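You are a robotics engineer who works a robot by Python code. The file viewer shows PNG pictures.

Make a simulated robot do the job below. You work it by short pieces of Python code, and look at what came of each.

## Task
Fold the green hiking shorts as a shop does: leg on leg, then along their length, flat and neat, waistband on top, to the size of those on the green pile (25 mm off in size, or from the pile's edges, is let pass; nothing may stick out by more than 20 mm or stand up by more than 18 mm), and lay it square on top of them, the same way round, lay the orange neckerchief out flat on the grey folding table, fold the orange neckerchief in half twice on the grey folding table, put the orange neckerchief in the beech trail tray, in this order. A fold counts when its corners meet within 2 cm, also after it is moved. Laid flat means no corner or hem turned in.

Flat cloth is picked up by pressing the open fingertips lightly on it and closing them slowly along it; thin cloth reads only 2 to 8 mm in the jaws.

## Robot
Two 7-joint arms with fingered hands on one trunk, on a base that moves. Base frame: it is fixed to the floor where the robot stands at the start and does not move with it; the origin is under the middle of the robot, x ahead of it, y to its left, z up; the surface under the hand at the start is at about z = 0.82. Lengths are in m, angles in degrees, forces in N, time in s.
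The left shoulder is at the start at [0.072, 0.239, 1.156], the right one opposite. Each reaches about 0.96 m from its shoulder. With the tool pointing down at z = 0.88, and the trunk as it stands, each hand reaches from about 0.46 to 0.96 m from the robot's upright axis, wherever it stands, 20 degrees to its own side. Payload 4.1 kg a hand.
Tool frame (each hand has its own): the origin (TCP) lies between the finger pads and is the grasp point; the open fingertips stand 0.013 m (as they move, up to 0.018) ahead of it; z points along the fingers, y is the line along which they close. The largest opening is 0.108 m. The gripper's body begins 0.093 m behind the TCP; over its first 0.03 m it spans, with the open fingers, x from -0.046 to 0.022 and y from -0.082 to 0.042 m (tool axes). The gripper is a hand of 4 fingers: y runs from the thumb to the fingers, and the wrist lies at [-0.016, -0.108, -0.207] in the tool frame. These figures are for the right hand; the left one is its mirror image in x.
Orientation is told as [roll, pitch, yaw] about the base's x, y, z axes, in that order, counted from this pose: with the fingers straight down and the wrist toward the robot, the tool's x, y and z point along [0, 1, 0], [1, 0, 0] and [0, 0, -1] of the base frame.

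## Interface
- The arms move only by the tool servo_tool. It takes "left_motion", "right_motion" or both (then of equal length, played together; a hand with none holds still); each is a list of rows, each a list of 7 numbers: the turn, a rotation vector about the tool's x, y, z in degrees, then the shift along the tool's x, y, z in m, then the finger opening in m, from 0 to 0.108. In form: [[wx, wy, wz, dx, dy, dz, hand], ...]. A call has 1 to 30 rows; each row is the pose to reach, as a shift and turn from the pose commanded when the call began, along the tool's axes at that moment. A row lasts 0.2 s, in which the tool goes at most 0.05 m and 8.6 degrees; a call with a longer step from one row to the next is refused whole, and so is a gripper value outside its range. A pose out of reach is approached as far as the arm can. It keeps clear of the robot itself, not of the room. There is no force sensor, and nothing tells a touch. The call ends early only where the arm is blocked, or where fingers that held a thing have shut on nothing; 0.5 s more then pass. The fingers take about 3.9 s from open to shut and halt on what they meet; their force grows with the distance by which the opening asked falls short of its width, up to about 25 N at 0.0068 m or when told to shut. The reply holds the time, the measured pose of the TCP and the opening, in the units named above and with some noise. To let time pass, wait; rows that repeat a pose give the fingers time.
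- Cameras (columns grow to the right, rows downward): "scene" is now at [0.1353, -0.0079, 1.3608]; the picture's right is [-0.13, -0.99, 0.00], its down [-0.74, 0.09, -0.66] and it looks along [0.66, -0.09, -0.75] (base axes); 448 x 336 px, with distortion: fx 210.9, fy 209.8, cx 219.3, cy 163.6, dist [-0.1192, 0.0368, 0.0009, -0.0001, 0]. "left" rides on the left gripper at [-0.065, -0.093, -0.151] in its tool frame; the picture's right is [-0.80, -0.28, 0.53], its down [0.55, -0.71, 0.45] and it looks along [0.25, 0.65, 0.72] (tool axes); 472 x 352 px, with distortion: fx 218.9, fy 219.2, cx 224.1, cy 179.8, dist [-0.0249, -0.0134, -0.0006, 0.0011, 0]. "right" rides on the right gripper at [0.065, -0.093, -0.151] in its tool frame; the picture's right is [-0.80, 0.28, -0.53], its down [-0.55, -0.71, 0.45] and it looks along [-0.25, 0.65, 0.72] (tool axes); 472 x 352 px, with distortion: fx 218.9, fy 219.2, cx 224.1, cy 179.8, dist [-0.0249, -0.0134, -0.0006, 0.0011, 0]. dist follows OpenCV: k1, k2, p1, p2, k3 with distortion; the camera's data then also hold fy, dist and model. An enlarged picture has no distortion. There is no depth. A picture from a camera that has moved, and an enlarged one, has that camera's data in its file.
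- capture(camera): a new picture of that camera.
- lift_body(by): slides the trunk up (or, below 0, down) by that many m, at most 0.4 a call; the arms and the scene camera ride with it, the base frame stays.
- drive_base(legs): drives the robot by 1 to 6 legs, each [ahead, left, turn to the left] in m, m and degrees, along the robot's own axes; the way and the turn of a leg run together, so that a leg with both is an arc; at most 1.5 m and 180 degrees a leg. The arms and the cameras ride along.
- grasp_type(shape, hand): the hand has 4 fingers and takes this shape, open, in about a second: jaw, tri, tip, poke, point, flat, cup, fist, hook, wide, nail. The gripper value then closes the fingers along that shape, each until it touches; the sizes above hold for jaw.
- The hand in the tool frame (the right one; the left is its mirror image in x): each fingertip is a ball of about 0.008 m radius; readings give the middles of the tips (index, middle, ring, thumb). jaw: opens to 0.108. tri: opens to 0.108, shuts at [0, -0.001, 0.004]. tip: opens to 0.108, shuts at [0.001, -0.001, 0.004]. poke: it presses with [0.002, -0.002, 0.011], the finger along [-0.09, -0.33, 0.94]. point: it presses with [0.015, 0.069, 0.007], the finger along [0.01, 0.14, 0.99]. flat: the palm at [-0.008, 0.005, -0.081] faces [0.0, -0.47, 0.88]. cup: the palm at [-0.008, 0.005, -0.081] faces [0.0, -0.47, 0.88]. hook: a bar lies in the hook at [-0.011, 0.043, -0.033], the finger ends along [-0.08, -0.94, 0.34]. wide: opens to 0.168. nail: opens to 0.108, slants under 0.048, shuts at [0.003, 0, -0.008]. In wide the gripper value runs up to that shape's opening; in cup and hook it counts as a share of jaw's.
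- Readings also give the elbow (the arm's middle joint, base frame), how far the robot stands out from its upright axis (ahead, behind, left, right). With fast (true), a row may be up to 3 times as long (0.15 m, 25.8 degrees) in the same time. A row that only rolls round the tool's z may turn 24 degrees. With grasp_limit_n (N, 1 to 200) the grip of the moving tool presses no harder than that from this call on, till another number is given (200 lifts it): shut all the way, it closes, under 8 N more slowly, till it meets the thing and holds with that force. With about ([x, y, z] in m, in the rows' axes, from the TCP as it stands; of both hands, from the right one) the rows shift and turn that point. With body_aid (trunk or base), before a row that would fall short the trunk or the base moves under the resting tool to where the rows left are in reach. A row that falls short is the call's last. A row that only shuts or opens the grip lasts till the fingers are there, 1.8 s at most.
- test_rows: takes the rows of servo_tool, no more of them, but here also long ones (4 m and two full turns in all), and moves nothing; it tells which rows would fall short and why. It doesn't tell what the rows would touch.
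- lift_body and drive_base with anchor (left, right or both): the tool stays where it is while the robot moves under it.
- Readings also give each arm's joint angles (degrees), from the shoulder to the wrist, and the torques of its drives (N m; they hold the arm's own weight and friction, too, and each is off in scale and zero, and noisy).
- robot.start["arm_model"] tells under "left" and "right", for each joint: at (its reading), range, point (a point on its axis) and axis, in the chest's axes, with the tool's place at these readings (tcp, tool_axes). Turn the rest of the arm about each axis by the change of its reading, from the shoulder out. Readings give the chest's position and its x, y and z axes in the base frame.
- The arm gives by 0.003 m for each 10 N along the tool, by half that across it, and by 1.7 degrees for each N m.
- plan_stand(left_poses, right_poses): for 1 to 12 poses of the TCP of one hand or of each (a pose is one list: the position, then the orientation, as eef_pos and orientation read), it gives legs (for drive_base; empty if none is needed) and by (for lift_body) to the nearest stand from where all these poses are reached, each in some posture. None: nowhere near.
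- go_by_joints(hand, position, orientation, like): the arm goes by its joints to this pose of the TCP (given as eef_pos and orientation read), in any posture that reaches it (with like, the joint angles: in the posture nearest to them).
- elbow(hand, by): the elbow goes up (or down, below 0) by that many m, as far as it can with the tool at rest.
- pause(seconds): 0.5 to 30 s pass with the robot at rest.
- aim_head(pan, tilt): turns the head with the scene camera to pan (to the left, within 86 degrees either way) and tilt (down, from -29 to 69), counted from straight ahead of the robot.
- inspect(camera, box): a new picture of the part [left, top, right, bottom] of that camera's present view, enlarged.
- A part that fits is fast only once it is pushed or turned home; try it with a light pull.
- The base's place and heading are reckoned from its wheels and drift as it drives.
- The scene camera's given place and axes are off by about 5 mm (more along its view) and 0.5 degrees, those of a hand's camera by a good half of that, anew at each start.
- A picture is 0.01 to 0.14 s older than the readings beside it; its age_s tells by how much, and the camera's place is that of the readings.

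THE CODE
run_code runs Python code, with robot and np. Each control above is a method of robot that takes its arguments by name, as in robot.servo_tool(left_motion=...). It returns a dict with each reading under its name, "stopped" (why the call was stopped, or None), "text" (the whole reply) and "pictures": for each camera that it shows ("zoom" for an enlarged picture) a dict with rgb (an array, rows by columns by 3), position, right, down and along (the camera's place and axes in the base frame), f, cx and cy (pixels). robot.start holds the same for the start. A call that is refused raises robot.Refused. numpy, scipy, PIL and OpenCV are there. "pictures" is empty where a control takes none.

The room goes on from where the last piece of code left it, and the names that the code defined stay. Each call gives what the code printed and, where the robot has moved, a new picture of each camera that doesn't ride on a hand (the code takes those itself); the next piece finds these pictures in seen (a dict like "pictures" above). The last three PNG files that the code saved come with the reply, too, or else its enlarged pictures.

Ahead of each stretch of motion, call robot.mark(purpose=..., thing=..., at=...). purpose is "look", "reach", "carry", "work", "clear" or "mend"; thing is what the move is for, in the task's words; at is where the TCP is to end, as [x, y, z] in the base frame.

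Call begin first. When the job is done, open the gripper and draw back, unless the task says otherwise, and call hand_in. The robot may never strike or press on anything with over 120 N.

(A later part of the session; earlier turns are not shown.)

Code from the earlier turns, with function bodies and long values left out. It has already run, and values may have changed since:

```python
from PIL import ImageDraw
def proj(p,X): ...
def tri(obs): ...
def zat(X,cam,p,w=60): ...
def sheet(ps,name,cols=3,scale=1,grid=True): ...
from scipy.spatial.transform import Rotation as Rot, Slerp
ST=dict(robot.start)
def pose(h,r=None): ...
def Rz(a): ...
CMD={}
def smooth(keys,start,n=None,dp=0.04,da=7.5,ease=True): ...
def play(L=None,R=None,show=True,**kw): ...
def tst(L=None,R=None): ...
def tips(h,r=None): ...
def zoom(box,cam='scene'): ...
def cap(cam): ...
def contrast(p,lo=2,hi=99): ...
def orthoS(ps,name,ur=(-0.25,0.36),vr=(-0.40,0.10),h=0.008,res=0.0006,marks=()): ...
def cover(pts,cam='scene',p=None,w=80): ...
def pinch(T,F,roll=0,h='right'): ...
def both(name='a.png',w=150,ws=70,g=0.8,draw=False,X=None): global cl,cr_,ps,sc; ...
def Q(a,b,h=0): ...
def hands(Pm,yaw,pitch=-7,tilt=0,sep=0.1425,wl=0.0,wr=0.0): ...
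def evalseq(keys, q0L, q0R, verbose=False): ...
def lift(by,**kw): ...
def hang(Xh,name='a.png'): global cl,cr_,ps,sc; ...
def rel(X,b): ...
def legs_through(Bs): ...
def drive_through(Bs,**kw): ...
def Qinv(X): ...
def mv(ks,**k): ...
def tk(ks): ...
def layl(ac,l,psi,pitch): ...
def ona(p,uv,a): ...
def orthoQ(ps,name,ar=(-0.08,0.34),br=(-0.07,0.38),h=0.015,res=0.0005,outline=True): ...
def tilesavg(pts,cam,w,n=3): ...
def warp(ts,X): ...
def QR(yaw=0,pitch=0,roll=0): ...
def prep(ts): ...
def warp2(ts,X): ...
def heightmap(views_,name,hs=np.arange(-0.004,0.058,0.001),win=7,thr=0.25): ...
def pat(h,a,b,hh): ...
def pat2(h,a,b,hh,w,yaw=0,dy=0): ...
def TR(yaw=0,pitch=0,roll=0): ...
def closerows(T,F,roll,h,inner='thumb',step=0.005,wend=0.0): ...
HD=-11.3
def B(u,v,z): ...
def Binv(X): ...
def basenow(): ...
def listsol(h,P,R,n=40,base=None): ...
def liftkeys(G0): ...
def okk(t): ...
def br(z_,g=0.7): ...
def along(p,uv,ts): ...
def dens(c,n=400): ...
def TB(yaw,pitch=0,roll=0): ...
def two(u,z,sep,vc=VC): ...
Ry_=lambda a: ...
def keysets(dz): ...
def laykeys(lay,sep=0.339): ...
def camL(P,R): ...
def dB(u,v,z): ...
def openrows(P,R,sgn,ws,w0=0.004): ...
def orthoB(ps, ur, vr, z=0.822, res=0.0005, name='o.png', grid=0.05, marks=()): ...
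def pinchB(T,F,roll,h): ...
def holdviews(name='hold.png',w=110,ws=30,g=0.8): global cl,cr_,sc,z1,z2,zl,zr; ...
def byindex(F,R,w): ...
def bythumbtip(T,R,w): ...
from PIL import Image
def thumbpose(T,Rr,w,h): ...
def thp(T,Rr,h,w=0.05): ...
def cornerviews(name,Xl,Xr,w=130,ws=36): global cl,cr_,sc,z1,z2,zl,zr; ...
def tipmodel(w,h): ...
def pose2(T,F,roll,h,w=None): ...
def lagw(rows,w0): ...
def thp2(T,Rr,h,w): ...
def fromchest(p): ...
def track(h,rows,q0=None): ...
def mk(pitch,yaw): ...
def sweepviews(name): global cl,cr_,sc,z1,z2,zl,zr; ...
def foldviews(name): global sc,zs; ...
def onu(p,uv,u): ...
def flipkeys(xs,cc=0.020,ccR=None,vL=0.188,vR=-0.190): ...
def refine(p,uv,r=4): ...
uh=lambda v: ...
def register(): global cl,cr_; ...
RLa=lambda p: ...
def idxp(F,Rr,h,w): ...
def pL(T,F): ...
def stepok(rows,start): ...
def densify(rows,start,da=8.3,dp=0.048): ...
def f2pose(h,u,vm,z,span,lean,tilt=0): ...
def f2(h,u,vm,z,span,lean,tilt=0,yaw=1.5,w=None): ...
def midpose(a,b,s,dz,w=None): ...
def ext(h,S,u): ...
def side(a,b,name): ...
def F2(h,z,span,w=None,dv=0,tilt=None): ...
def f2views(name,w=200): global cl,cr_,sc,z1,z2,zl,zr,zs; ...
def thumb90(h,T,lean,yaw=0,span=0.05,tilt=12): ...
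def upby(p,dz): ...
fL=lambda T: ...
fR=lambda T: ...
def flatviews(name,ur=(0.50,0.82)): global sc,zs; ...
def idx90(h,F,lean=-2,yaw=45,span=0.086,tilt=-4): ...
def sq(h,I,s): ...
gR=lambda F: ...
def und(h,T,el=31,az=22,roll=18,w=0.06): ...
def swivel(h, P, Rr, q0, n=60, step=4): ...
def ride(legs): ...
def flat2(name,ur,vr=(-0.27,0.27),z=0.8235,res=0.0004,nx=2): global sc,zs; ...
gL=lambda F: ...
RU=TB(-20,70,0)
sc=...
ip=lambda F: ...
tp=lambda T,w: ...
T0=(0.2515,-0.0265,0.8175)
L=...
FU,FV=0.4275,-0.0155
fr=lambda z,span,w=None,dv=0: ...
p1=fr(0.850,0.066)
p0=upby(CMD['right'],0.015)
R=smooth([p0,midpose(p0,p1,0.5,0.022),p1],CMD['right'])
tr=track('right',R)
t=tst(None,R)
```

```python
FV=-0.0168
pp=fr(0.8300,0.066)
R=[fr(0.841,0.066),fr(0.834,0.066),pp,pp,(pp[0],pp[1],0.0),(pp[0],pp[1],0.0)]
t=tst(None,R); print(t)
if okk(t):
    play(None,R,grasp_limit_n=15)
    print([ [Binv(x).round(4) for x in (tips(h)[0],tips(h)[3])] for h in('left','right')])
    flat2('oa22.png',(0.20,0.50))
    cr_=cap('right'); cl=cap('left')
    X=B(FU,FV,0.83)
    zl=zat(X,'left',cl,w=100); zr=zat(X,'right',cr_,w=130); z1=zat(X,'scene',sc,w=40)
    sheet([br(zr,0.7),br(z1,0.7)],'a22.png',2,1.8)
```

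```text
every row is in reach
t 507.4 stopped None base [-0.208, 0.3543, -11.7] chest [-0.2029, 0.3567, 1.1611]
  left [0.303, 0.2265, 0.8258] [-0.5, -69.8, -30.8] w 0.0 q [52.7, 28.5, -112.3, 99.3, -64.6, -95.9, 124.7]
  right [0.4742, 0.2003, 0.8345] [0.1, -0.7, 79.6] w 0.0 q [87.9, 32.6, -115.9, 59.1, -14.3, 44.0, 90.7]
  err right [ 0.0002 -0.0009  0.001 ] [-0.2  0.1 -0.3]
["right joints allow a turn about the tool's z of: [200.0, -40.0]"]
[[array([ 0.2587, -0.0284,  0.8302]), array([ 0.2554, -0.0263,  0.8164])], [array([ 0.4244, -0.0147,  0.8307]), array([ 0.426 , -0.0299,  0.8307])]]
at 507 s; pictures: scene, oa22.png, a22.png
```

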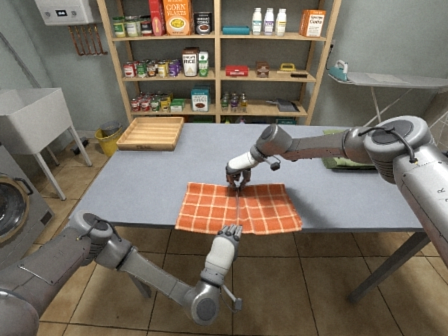

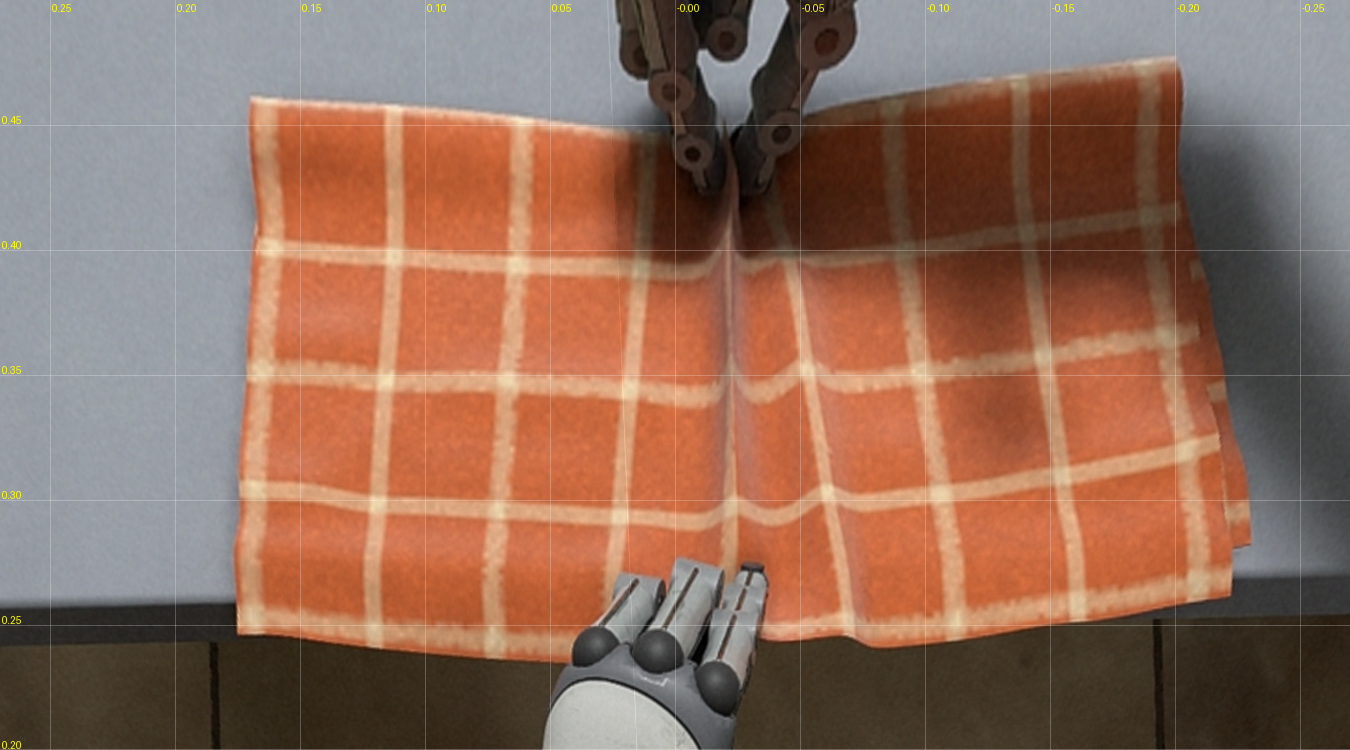

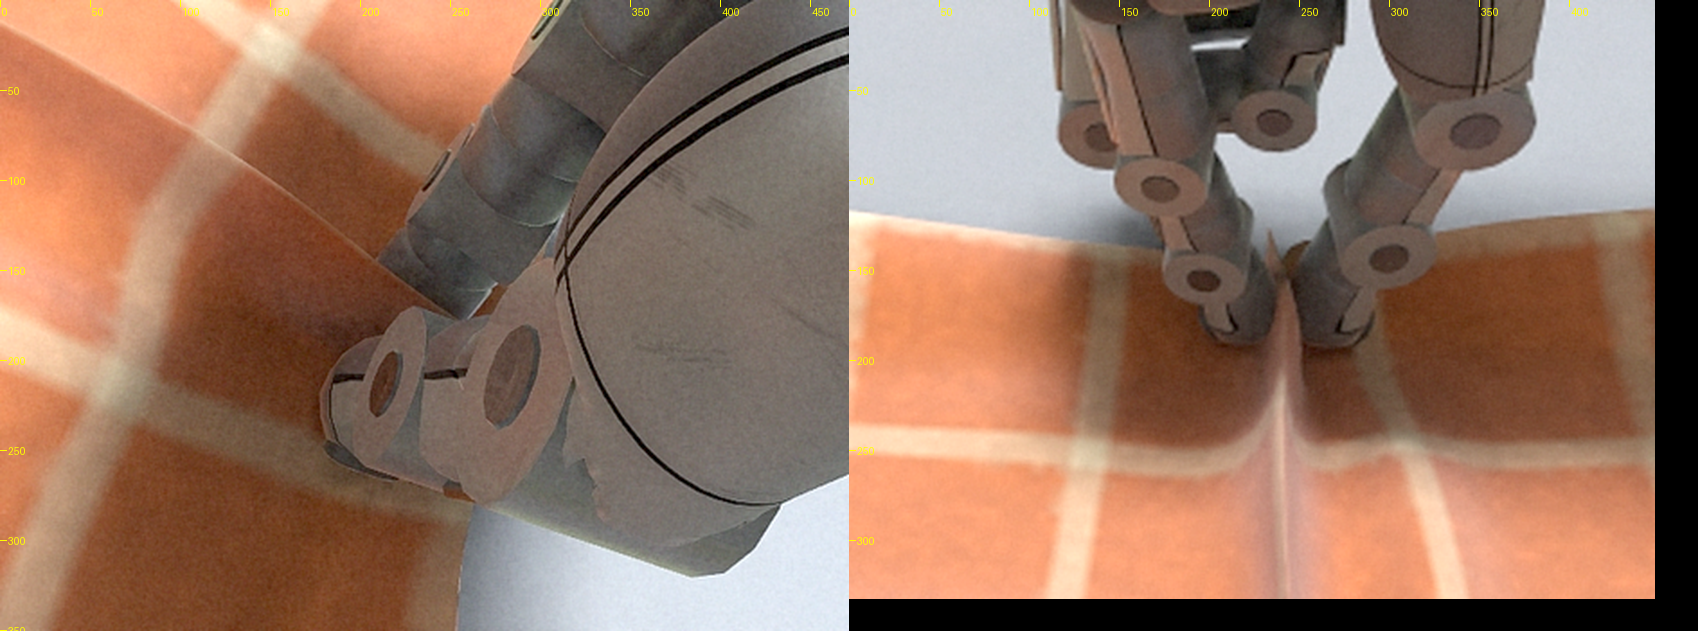

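```python
NL0=CMD['left']; FR0=CMD['right']
def sh(p,du=0,dv=0,dz=0): return (p[0]+Rz(HD)@np.array([du,dv,dz]),p[1],p[2])
print(Binv(NL0[0]).round(4),Binv(FR0[0]).round(4))
# near pinch ends 15 mm above the far balls
hs=[0.004,0.012,0.025,0.042,0.060,0.078,0.092,0.100]
L=[sh(NL0,du=0.002*min(h/0.04,1),dz=h+0.021*min(h/0.05,1)) for h in hs]
R=[sh(FR0,du=0.003*min(h/0.04,1),dv=0.001*min(h/0.04,1),dz=h) for h in hs]
t=tst(L+[sh(L[-1],dz=0.125)],R+[sh(R[-1],dz=0.125)]); print(t)
if okk(t):
    robot.mark(purpose='work',thing='orange neckerchief',at=[float(x) for x in sh(L[-1],dz=0.125)[0]])
    play(L,R)
    print([ [Binv(x).round(4) for x in (tips(h)[0],tips(h)[3])] for h in('left','right')])
    sc=cap('scene'); cr_=cap('right'); cl=cap('left')
    z1=zat(B(0.33,-0.02,0.87),'scene',sc,w=130)
    sheet([br(cl,0.7),br(cr_,0.7),br(z1,0.8)],'a23.png',2,1.8)
```

```text
[ 0.2519 -0.0259  0.8267] [ 0.4259 -0.0169  0.8335]
every row is in reach
t 509.5 stopped None base [-0.208, 0.3543, -11.7] chest [-0.2022, 0.3567, 1.1609]
  left [0.3056, 0.2262, 0.9469] [0.2, -70.0, -31.4] w 0.0 q [61.0, 34.0, -107.3, 117.6, -58.4, -96.7, 112.9]
  right [0.4772, 0.2011, 0.9328] [0.1, -0.8, 79.6] w 0.0 q [97.5, 36.6, -117.4, 63.6, -12.6, 48.1, 95.4]
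  err left [ 0.002   0.0001 -0.0008] [ 0.1 -0.   0.1]
  err right [ 0.0001 -0.0005 -0.0007] [-0.1  0.1 -0.3]
["left joints allow a turn about the tool's z of: [180.0, -120.0]", "right joints allow a turn about the tool's z of: [60.0, -40.0]"]
[[array([ 0.2613, -0.0282,  0.9513]), array([ 0.2581, -0.0261,  0.9375])], [array([ 0.4272, -0.0133,  0.929 ]), array([ 0.4288, -0.0285,  0.9289])]]
at 510 s; pictures: scene, a23.png
```

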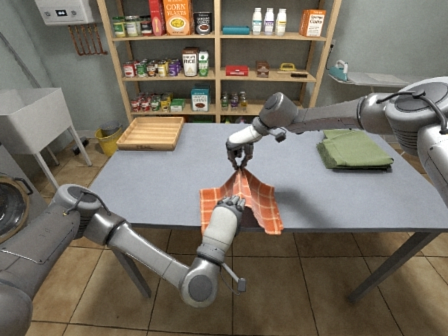

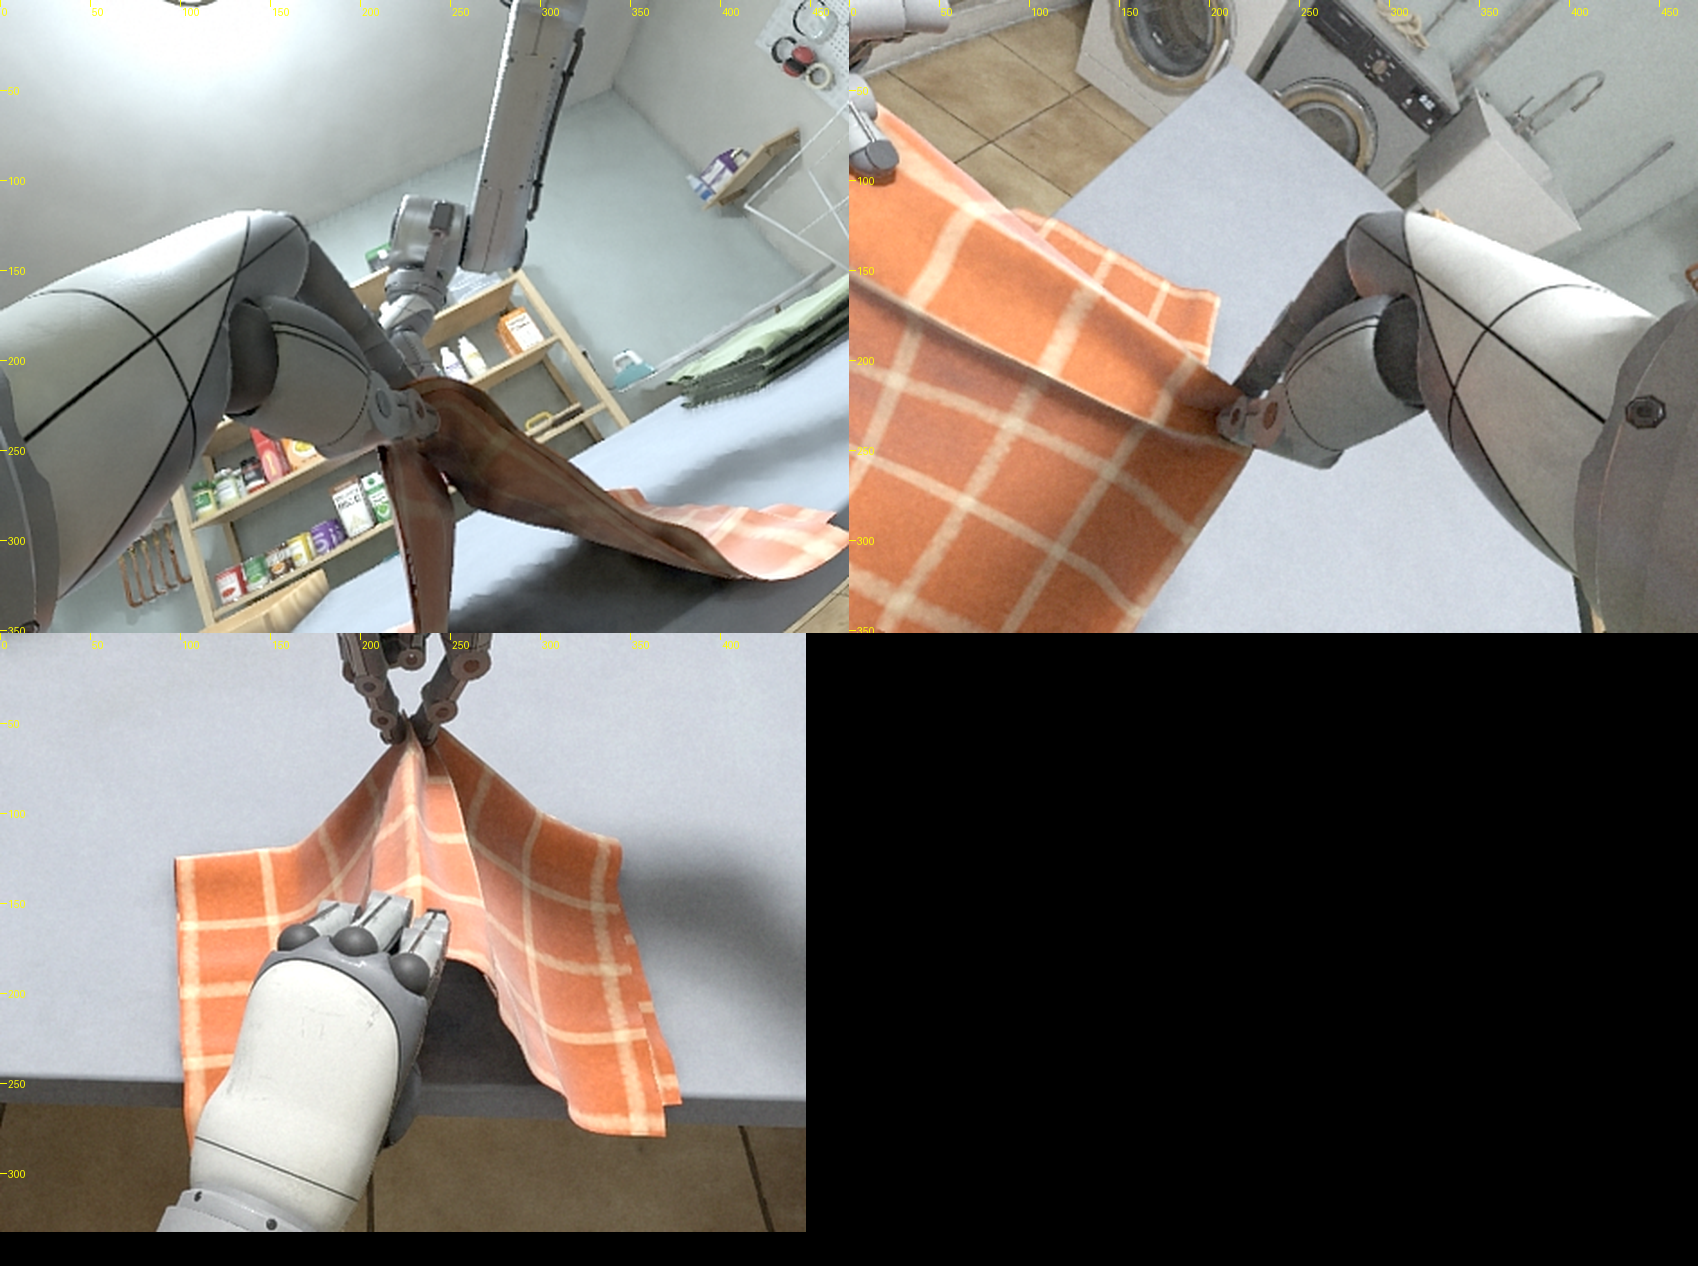

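```python
a,b=CMD['left'],CMD['right']
hs=[0.005,0.016,0.032,0.05,0.066,0.080,0.091,0.099,0.104,0.106]
L=[sh(a,dz=h) for h in hs]; R=[sh(b,dz=h) for h in hs]
t=tst(L,R); print(t)
if okk(t):
    play(L,R)
    print([ [Binv(x).round(4) for x in (tips(h)[0],tips(h)[3])] for h in('left','right')])
    sc=cap('scene'); cr_=cap('right'); cl=cap('left')
    z1=zat(B(0.33,-0.02,0.93),'scene',sc,w=150)
    sheet([br(cl,0.7),br(cr_,0.7),br(z1,0.8)],'a24.png',2,1.8)
```

```text
every row is in reach
t 512.2 stopped None base [-0.208, 0.3543, -11.7] chest [-0.2021, 0.3567, 1.1607]
  left [0.3055, 0.2267, 1.0528] [0.1, -70.1, -31.3] w 0.0 q [68.8, 37.4, -100.7, 130.4, -49.2, -98.0, 104.4]
  right [0.4778, 0.2015, 1.0386] [0.2, -0.8, 79.6] w 0.0 q [106.2, 39.2, -117.4, 63.1, -11.6, 55.7, 100.5]
  err left [ 0.0019  0.0006 -0.0009] [-0.  -0.1  0.1]
  err right [ 0.0007 -0.0001 -0.0009] [-0.   0.2 -0.3]
["left joints allow a turn about the tool's z of: [150.0, -90.0]", "right joints allow a turn about the tool's z of: [60.0, -40.0]"]
[[array([ 0.2611, -0.0277,  1.0572]), array([ 0.2579, -0.0256,  1.0434])], [array([ 0.4277, -0.0128,  1.0348]), array([ 0.4293, -0.028 ,  1.0347])]]
at 514 s; pictures: scene, a24.png
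```

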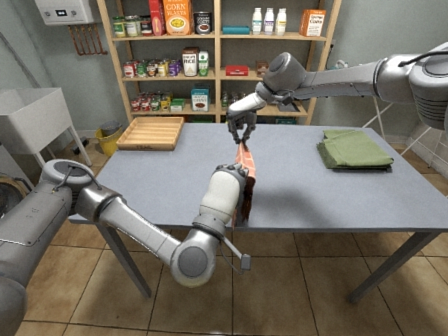

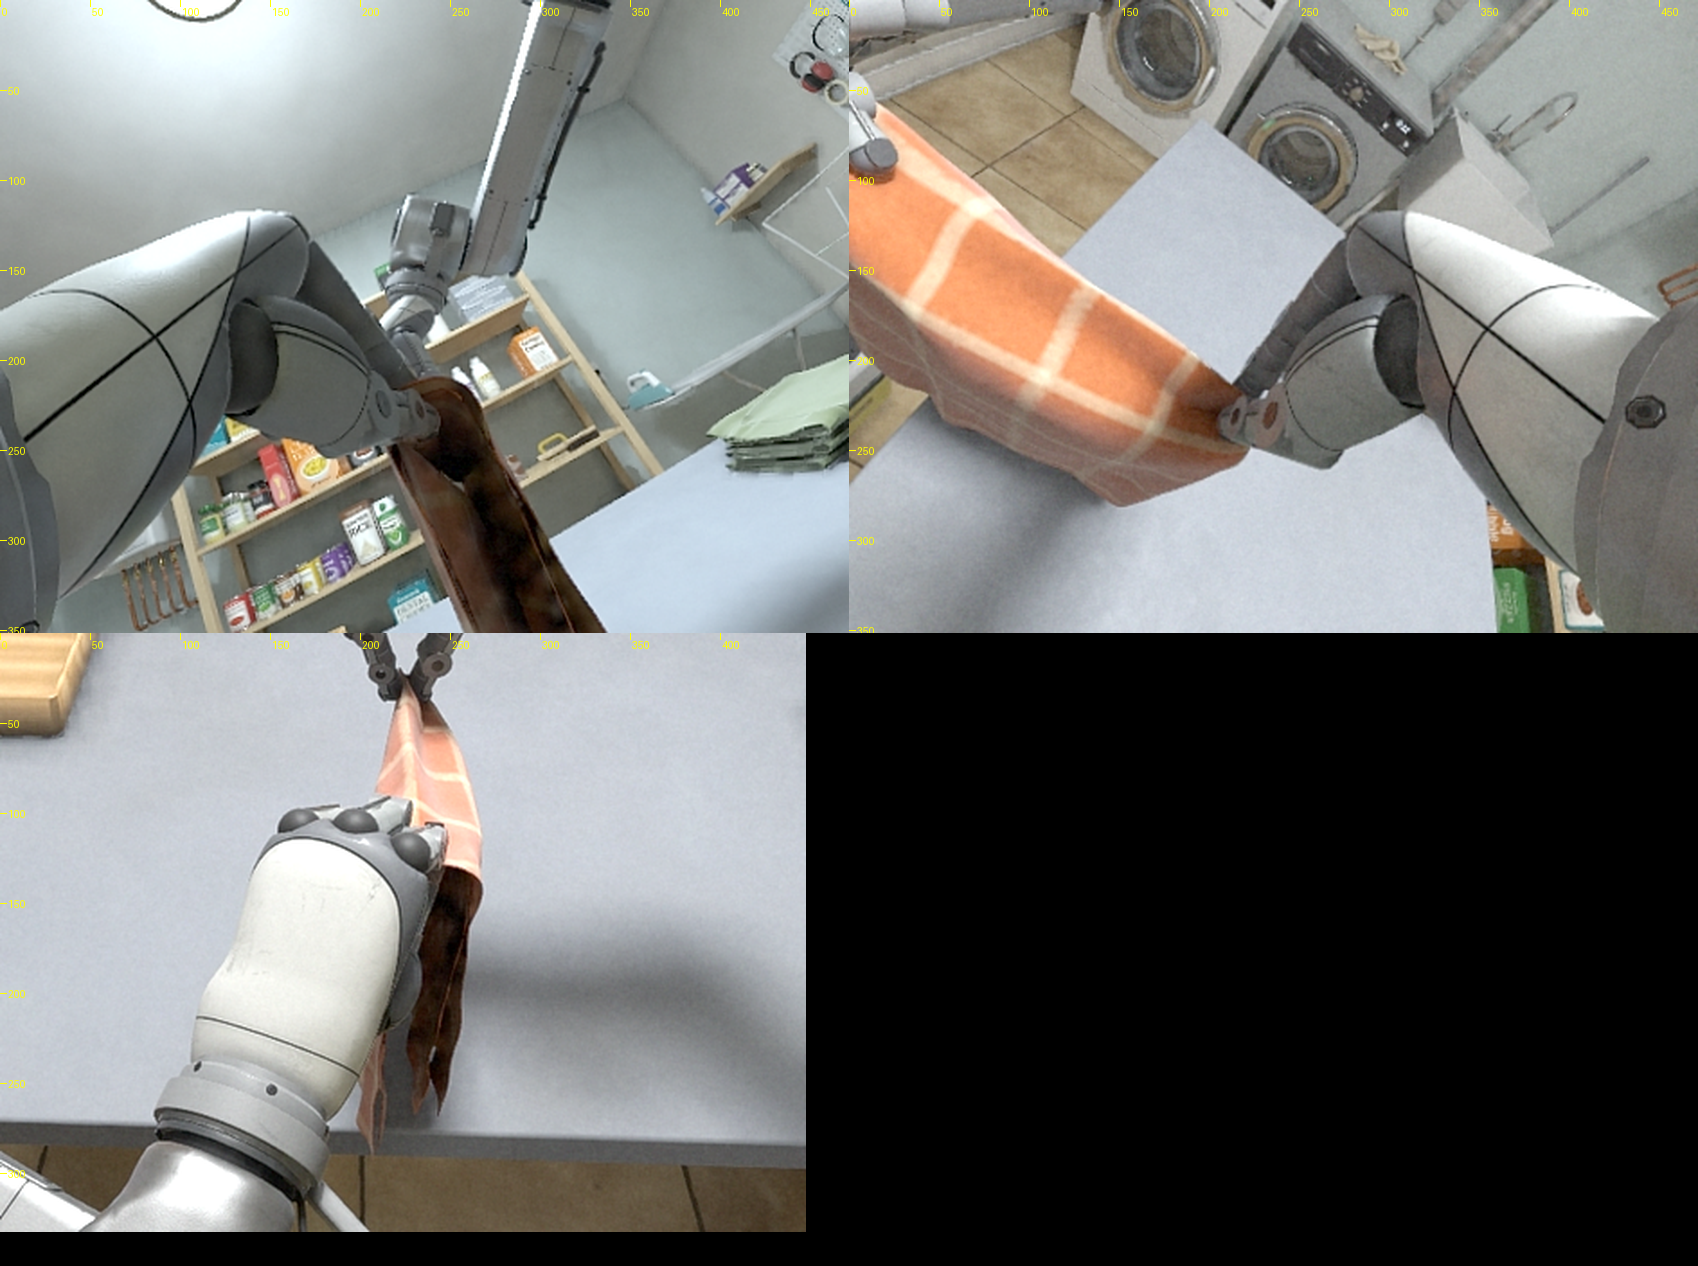

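```python
sc=cap('scene'); cr_=cap('right'); cl=cap('left')
z1=zat(B(0.26,-0.02,0.87),'scene',sc,w=56); z2=zoom([0,150,200,300],'right'); z3=zoom([200,200,400,350],'left')
sheet([br(z1,0.55),br(z2,0.8),br(z3,0.45)],'a24b.png',2,1.8)
print(Binv(sc['position']).round(3),Binv(cr_['position']).round(3),Binv(cl['position']).round(3))
```

```text
[-0.127  0.011  1.385] [ 0.367 -0.114  1.189] [ 0.074 -0.027  1.017]
at 514 s; pictures: a24b.png
```

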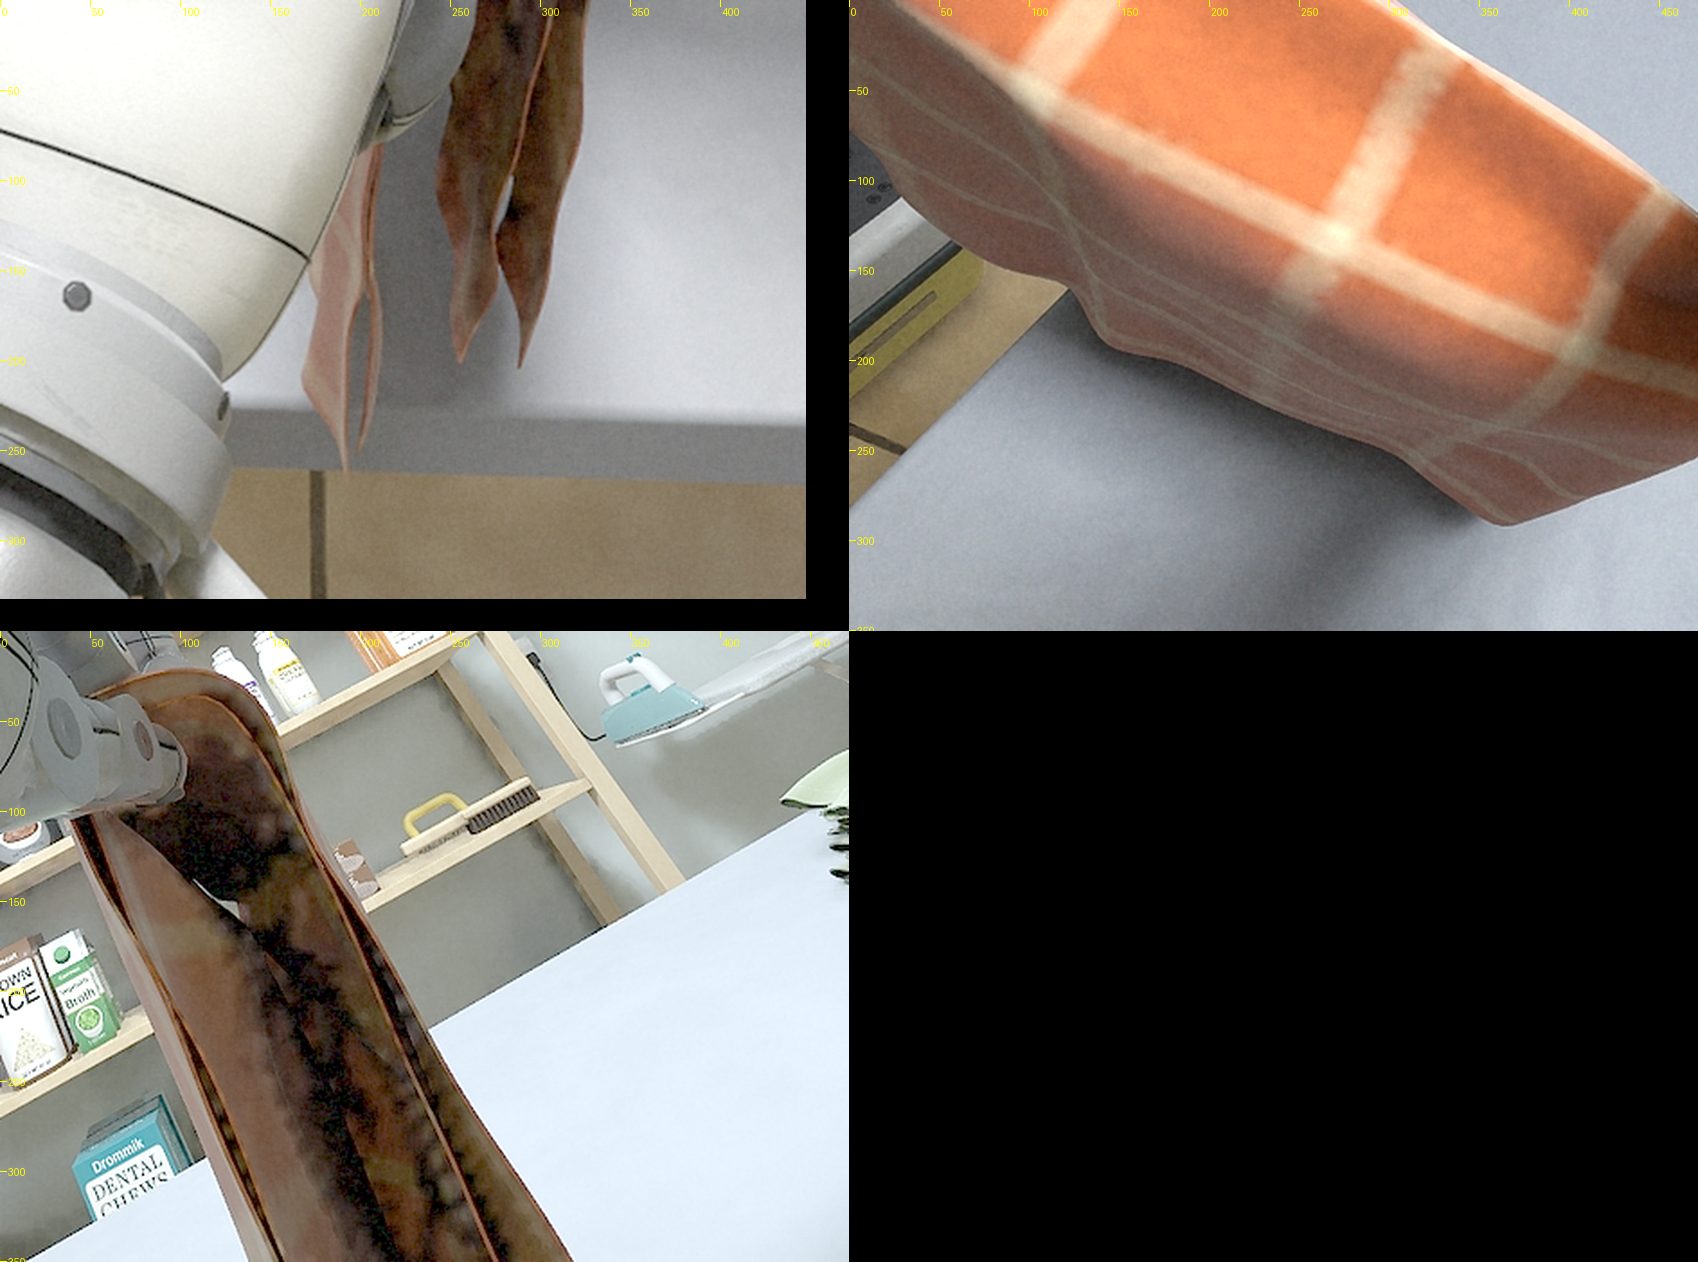

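```python
zA=z1; cA={'TL':(192,261.5),'LL':(199.5,252),'LR':(256,201),'TR':(289,204.5)}; PA=pose('left')[0].copy()
a,b=CMD['left'],CMD['right']
for dv in (0.10,0.08):
    s=[0.03,0.11,0.24,0.41,0.59,0.76,0.89,0.97,1.0]
    L=[sh(a,dv=dv*k,du=0.0) for k in s]; R=[sh(b,dv=dv*k) for k in s]
    t=tst(L,R); print(dv,t[:200],track('left',L)[-1][0].round(0))
    if okk(t): break
if okk(t):
    play(L,R)
    sc=cap('scene'); cr_=cap('right'); cl=cap('left')
    zB=zat(B(0.26,-0.02+dv,0.87),'scene',sc,w=56); z2=zat(B(0.33,-0.02+dv,0.93),'scene',sc,w=150)
    sheet([br(zB,0.55),br(z2,0.7)],'a25.png',2,1.8)
```

```text
0.1 every row is in reach [  67.   57. -104.  137.  -56.  -90.  114.]
t 517.1 stopped None base [-0.208, 0.3543, -11.7] chest [-0.202, 0.3578, 1.1609]
  left [0.3249, 0.3244, 1.0529] [-0.1, -70.1, -31.2] w 0.0 q [66.6, 56.0, -104.5, 136.6, -56.2, -90.6, 113.2]
  right [0.4964, 0.2995, 1.0387] [0.2, -0.8, 79.6] w 0.0 q [107.4, 27.5, -117.1, 55.2, -9.4, 54.5, 105.5]
  err left [ 0.0017  0.0002 -0.0008] [-0.1 -0.1  0. ]
  err right [-0.0003 -0.0001 -0.0008] [-0.   0.2 -0.3]
["left joints allow a turn about the tool's z of: [130.0, -100.0]", "right joints allow a turn about the tool's z of: [60.0, -20.0]"]
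at 518 s; pictures: scene, a25.png
```

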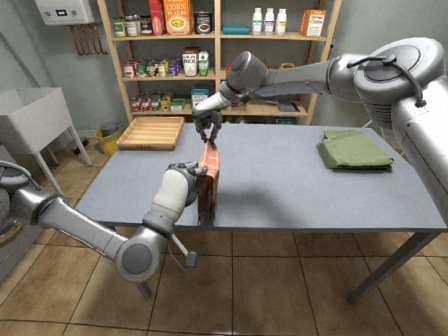

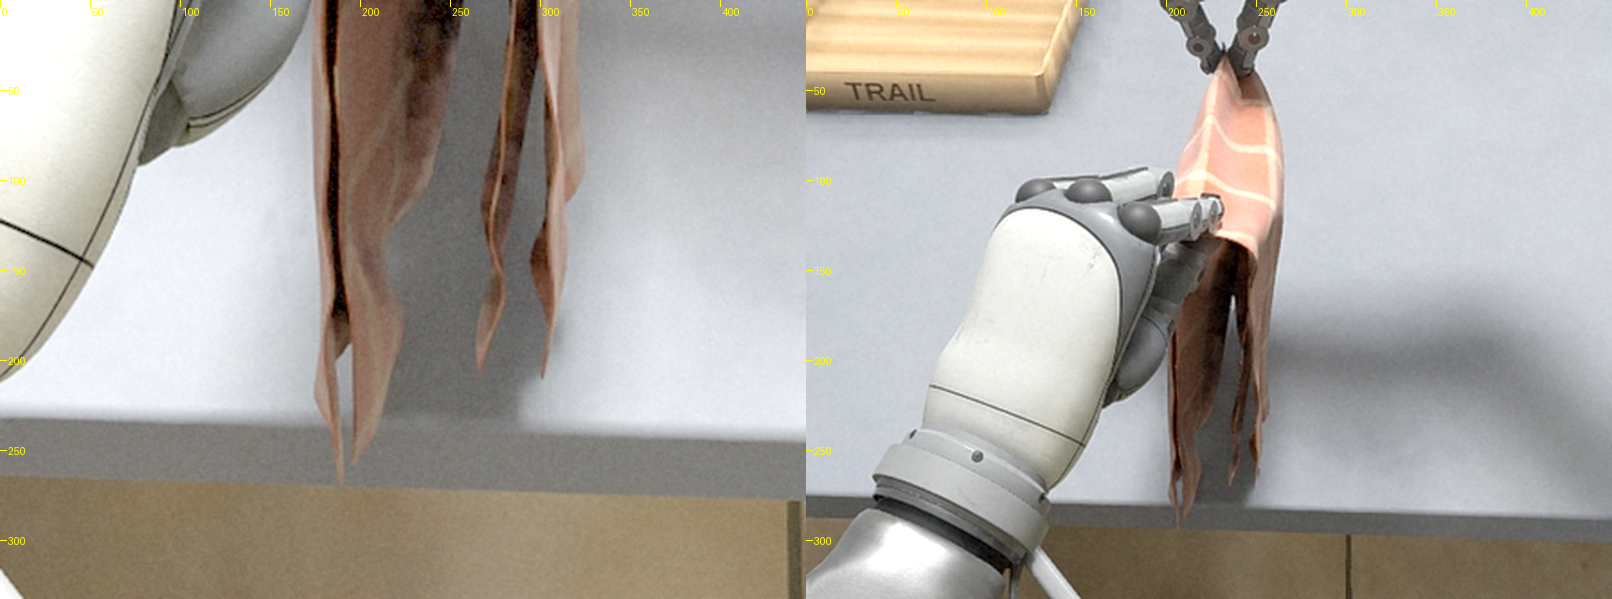

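```python
cB={'TL':(190,269.5),'LL':(196,257),'LR':(266,207),'TR':(301,210)}
D=pose('left')[0]-PA
qA=dict(zA); qA['position']=np.array(zA['position'])+D
for k in cA:
    X,e=tri([(qA,np.array(cA[k],float)),(zB,np.array(cB[k],float))]); print(k,Binv(X).round(4),e)
print([ [Binv(x).round(4) for x in (tips(h)[0],tips(h)[3])] for h in('left','right')])
for k in cB: print(k,[onu(zB,cB[k],u).round(3) for u in (0.24,0.25,0.26)])
```

```text
TL [0.2191 0.091  0.8654] [array([-0. ,  2.4]), array([ 0.1, -2.4])]
LL [0.2198 0.0885 0.8716] [array([-0. ,  0.9]), array([ 0.1, -0.9])]
LR [0.252  0.0662 0.8592] [array([-0.,  1.]), array([ 0.1, -1. ])]
TR [0.2552 0.053  0.8538] [array([-0. ,  0.7]), array([ 0. , -0.7])]
[[array([0.2609, 0.0719, 1.0573]), array([0.2578, 0.074 , 1.0435])], [array([0.4267, 0.0869, 1.0349]), array([0.4283, 0.0718, 1.0348])]]
TL [array([0.24 , 0.096, 0.832]), array([0.25 , 0.098, 0.817]), array([0.26 , 0.1  , 0.802])]
LL [array([0.24 , 0.093, 0.841]), array([0.25 , 0.095, 0.826]), array([0.26 , 0.097, 0.811])]
LR [array([0.24 , 0.065, 0.875]), array([0.25 , 0.066, 0.861]), array([0.26 , 0.067, 0.848])]
TR [array([0.24 , 0.051, 0.875]), array([0.25 , 0.052, 0.861]), array([0.26 , 0.053, 0.847])]
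at 518 s; pictures: none, as the robot has not moved
```

```python
RN0=CMD['left'][1].copy(); RF0=CMD['right'][1].copy()
PN=Binv(CMD['left'][0]+RN0@np.array([0,0,0.0035])); PF=Binv(CMD['right'][0]+RF0@np.array([0,0,0.0035]))
print(PN.round(4),PF.round(4))
UAX=Rz(HD)@np.array([1.,0,0]); AXN=UAX+RN0[:,2]; AXN/=np.linalg.norm(AXN)
def nearp(P,th,w=0.0):
    Rr=Rot.from_rotvec(-AXN*np.radians(th)).as_matrix()@RN0
    return (B(*P)-Rr@np.array([0,0,0.0035]),Rr,w)
def farp(P,ti,w=0.0):
    Rr=Rot.from_rotvec(-UAX*np.radians(ti)).as_matrix()@RF0
    return (B(*P)-Rr@np.array([0,0,0.0035]),Rr,w)
print('index dir at 45',(Rz(-HD)@nearp(PN,45)[1][:,1]).round(2),'far z dir at 20',(Rz(-HD)@farp(PF,20)[1][:,2]).round(2))
for th in (45,60):
    p=nearp((0.258,0.07,0.85),th)
    print(th,[Binv(p[0]+p[1]@np.array(k)).round(3) for k in ((0.051,0.01,-0.015),(0.051,0.03,-0.02),(0.051,-0.01,-0.02),(0.03,0.01,-0.012),(0.0,-0.03,-0.015))])
PN1=np.array([0.262,-0.125,PN[2]]); PF1=PF+(PN1-PN)
s=np.array([0.015,0.06,0.13,0.22,0.33,0.44,0.56,0.67,0.78,0.87,0.94,0.985,1.0])
L=[nearp(PN+(PN1-PN)*k,30*k) for k in s]; R=[farp(PF+(PF1-PF)*k,0) for k in s]
Lf=[nearp((0.262,-0.03,0.94),40),nearp((0.258,0.075,0.852),55)]; Rf=[farp((0.431,-0.024,0.925),12),farp((0.427,0.081,0.836),22)]
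t=tst(L,R); print(t); print(tst(L+densify(Lf,L[-1]),R+smooth(Rf,R[-1],n=len(densify(Lf,L[-1])))))
for h,rows in(('left',L+densify(Lf,L[-1])),('right',R+densify(Rf,R[-1]))):
    tr=track(h,rows); print(h,tr[len(L)-1][0].round(0),tr[-1][0].round(0),Binv(tr[-1][2]).round(2),round(tr[-1][1],3))
if okk(t):
    play(L,R)
    import time; time.sleep(1.0)
    sc=cap('scene'); cr_=cap('right'); cl=cap('left')
    zC=zat(B(0.25,-0.125,0.87),'scene',sc,w=56); z2=zat(B(0.33,-0.125,0.93),'scene',sc,w=150)
    sheet([br(zC,0.55),br(z2,0.7),br(cl,0.6),br(cr_,0.7)],'a26.png',2,1.8)
```

```text
[0.257  0.073  1.0526] [0.4289 0.0842 1.036 ]
index dir at 45 [0.4  0.59 0.7 ] far z dir at 20 [-0.   -0.33 -0.94]
45 [array([0.254, 0.119, 0.825]), array([0.258, 0.133, 0.84 ]), array([0.242, 0.109, 0.812]), array([0.253, 0.103, 0.839]), array([0.229, 0.06 , 0.832])]
60 [array([0.251, 0.111, 0.814]), array([0.254, 0.128, 0.824]), array([0.238, 0.097, 0.804]), array([0.251, 0.099, 0.831]), array([0.229, 0.054, 0.837])]
every row is in reach
every row is in reach
left [  62.   15.  -90.  113.  -50. -108.  120.] [  38.   35.  -97.  105.  -64. -105.  168.] [0.04 0.41 0.9 ] 0.738
right [ 104.   47. -118.   62.  -13.   62.   94.] [  96.    6. -133.   33.  -16.   59.  110.] [ 0.19 -0.14  1.17] 1.002
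t 521.6 stopped None base [-0.208, 0.3543, -11.7] chest [-0.2025, 0.3558, 1.1607]
  left [0.2909, 0.1294, 1.0525] [-64.2, -57.2, 33.2] w 0.0 q [51.4, 12.1, -81.0, 110.8, -58.7, -97.5, 111.9]
  right [0.4623, 0.1054, 1.0382] [0.2, -0.8, 79.6] w 0.0 q [103.8, 48.2, -117.2, 64.2, -13.7, 60.7, 94.9]
  err left [ 0.0016  0.0002 -0.0009] [ 0.  -0.1  0.1]
  err right [-0.0005  0.0009 -0.0013] [-0.   0.2 -0.3]
["left joints allow a turn about the tool's z of: [190.0, -60.0]", "right joints allow a turn about the tool's z of: [60.0, -50.0]"]
at 523 s; pictures: scene, a26.png
```

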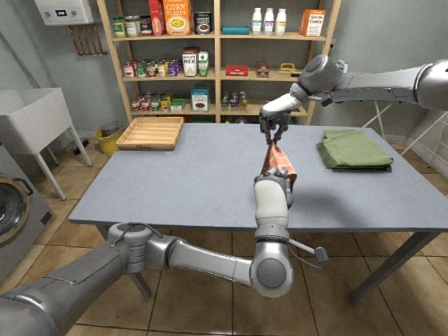

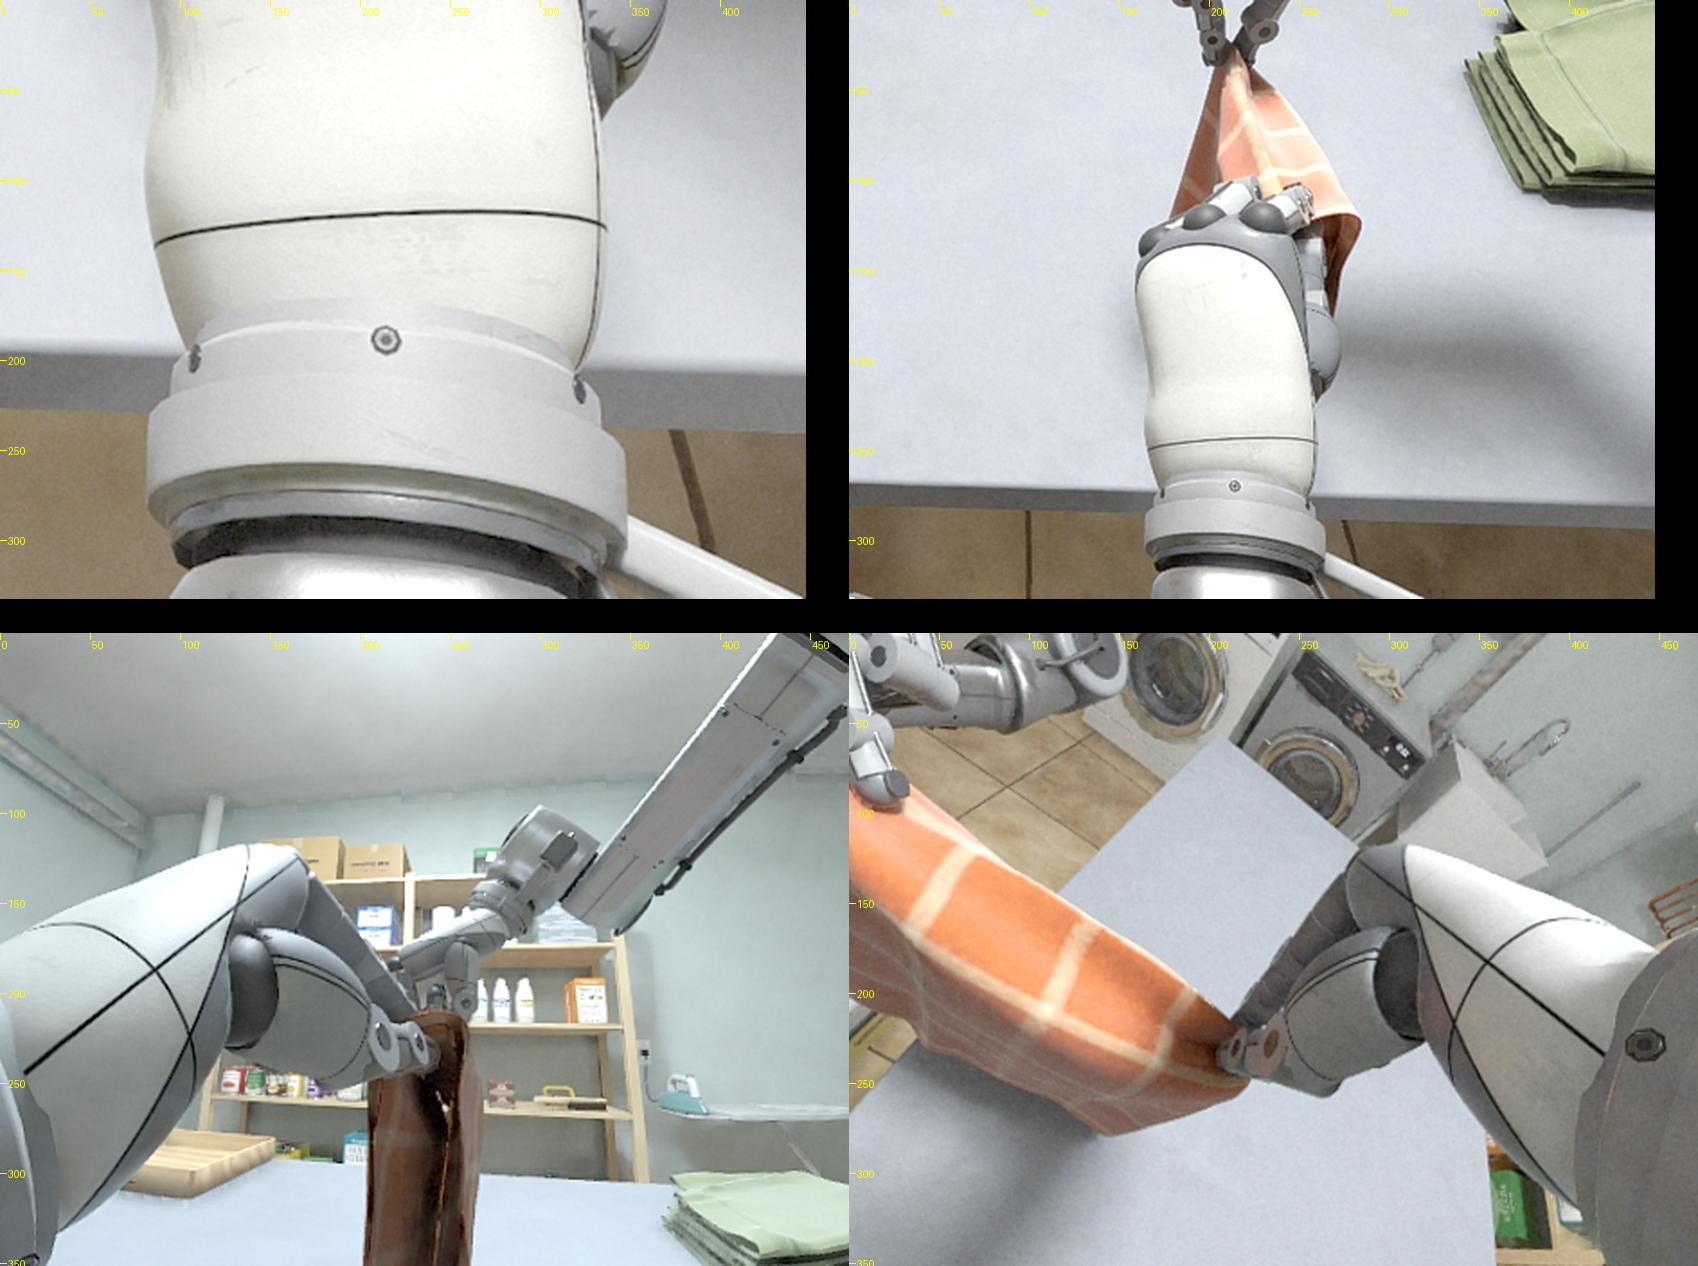

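```python
print(Binv(ST['left_elbow']).round(3))
def lay(dx,dz,th,ti,du=0.003,dzf=0):
    return nearp(PN1+[du,dx,-dz],th),farp(PF1+[du,dx,-dz+dzf],ti)
keys=[(0.001,0.005,30,0),(0.005,0.015,30,0),(0.014,0.025,30,0),(0.028,0.033,30,1),(0.045,0.041,30,2),(0.062,0.050,30,3),(0.078,0.060,30,4),(0.093,0.072,30,5),(0.107,0.085,31,6),(0.120,0.098,32,7),(0.131,0.109,33,8),(0.139,0.117,34,9),(0.142,0.120,34,9)]
rows=[lay(*k) for k in keys]; L=[r_[0] for r_ in rows]; R=[r_[1] for r_ in rows]
tr=track('left',L); print([Binv(x[2]).round(2) for x in tr[::4]])
t=tst(L,R); print(t)
if okk(t):
    play(L,R); print(Binv(ST['left_elbow']).round(3))
    sc=cap('scene'); cr_=cap('right'); cl=cap('left')
    z2=zat(B(0.33,-0.06,0.85),'scene',sc,w=110); zC=zat(B(0.26,-0.11,0.82),'scene',sc,w=50)
    sheet([br(zC,0.7),br(z2,0.8),br(cl,0.7),br(cr_,0.8)],'a27.png',2,1.8)
```

```text
[0.115 0.244 0.928]
[array([0.12, 0.25, 0.92]), array([0.1 , 0.3 , 0.91]), array([0.07, 0.37, 0.91]), array([0.05, 0.4 , 0.91])]
every row is in reach
t 526.9 stopped None base [-0.208, 0.3543, -11.7] chest [-0.2023, 0.3572, 1.1606]
  left [0.3216, 0.2679, 0.9325] [-68.2, -53.9, 37.1] w 0.0 q [39.0, 33.0, -87.5, 112.1, -68.9, -93.1, 135.5]
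  right [0.4934, 0.2439, 0.9183] [0.1, 8.2, 79.8] w 0.0 q [101.0, 25.5, -123.5, 54.3, -13.9, 50.9, 102.3]
  err left [ 0.0015 -0.     -0.0008] [-0.  -0.1  0. ]
  err right [-0.0003  0.0002 -0.0012] [-0.1 -0.1 -0.1]
["left joints allow a turn about the tool's z of: [240.0, -110.0]", "right joints allow a turn about the tool's z of: [50.0, -30.0]"]
[0.052 0.396 0.908]
at 527 s; pictures: scene, a27.png
```

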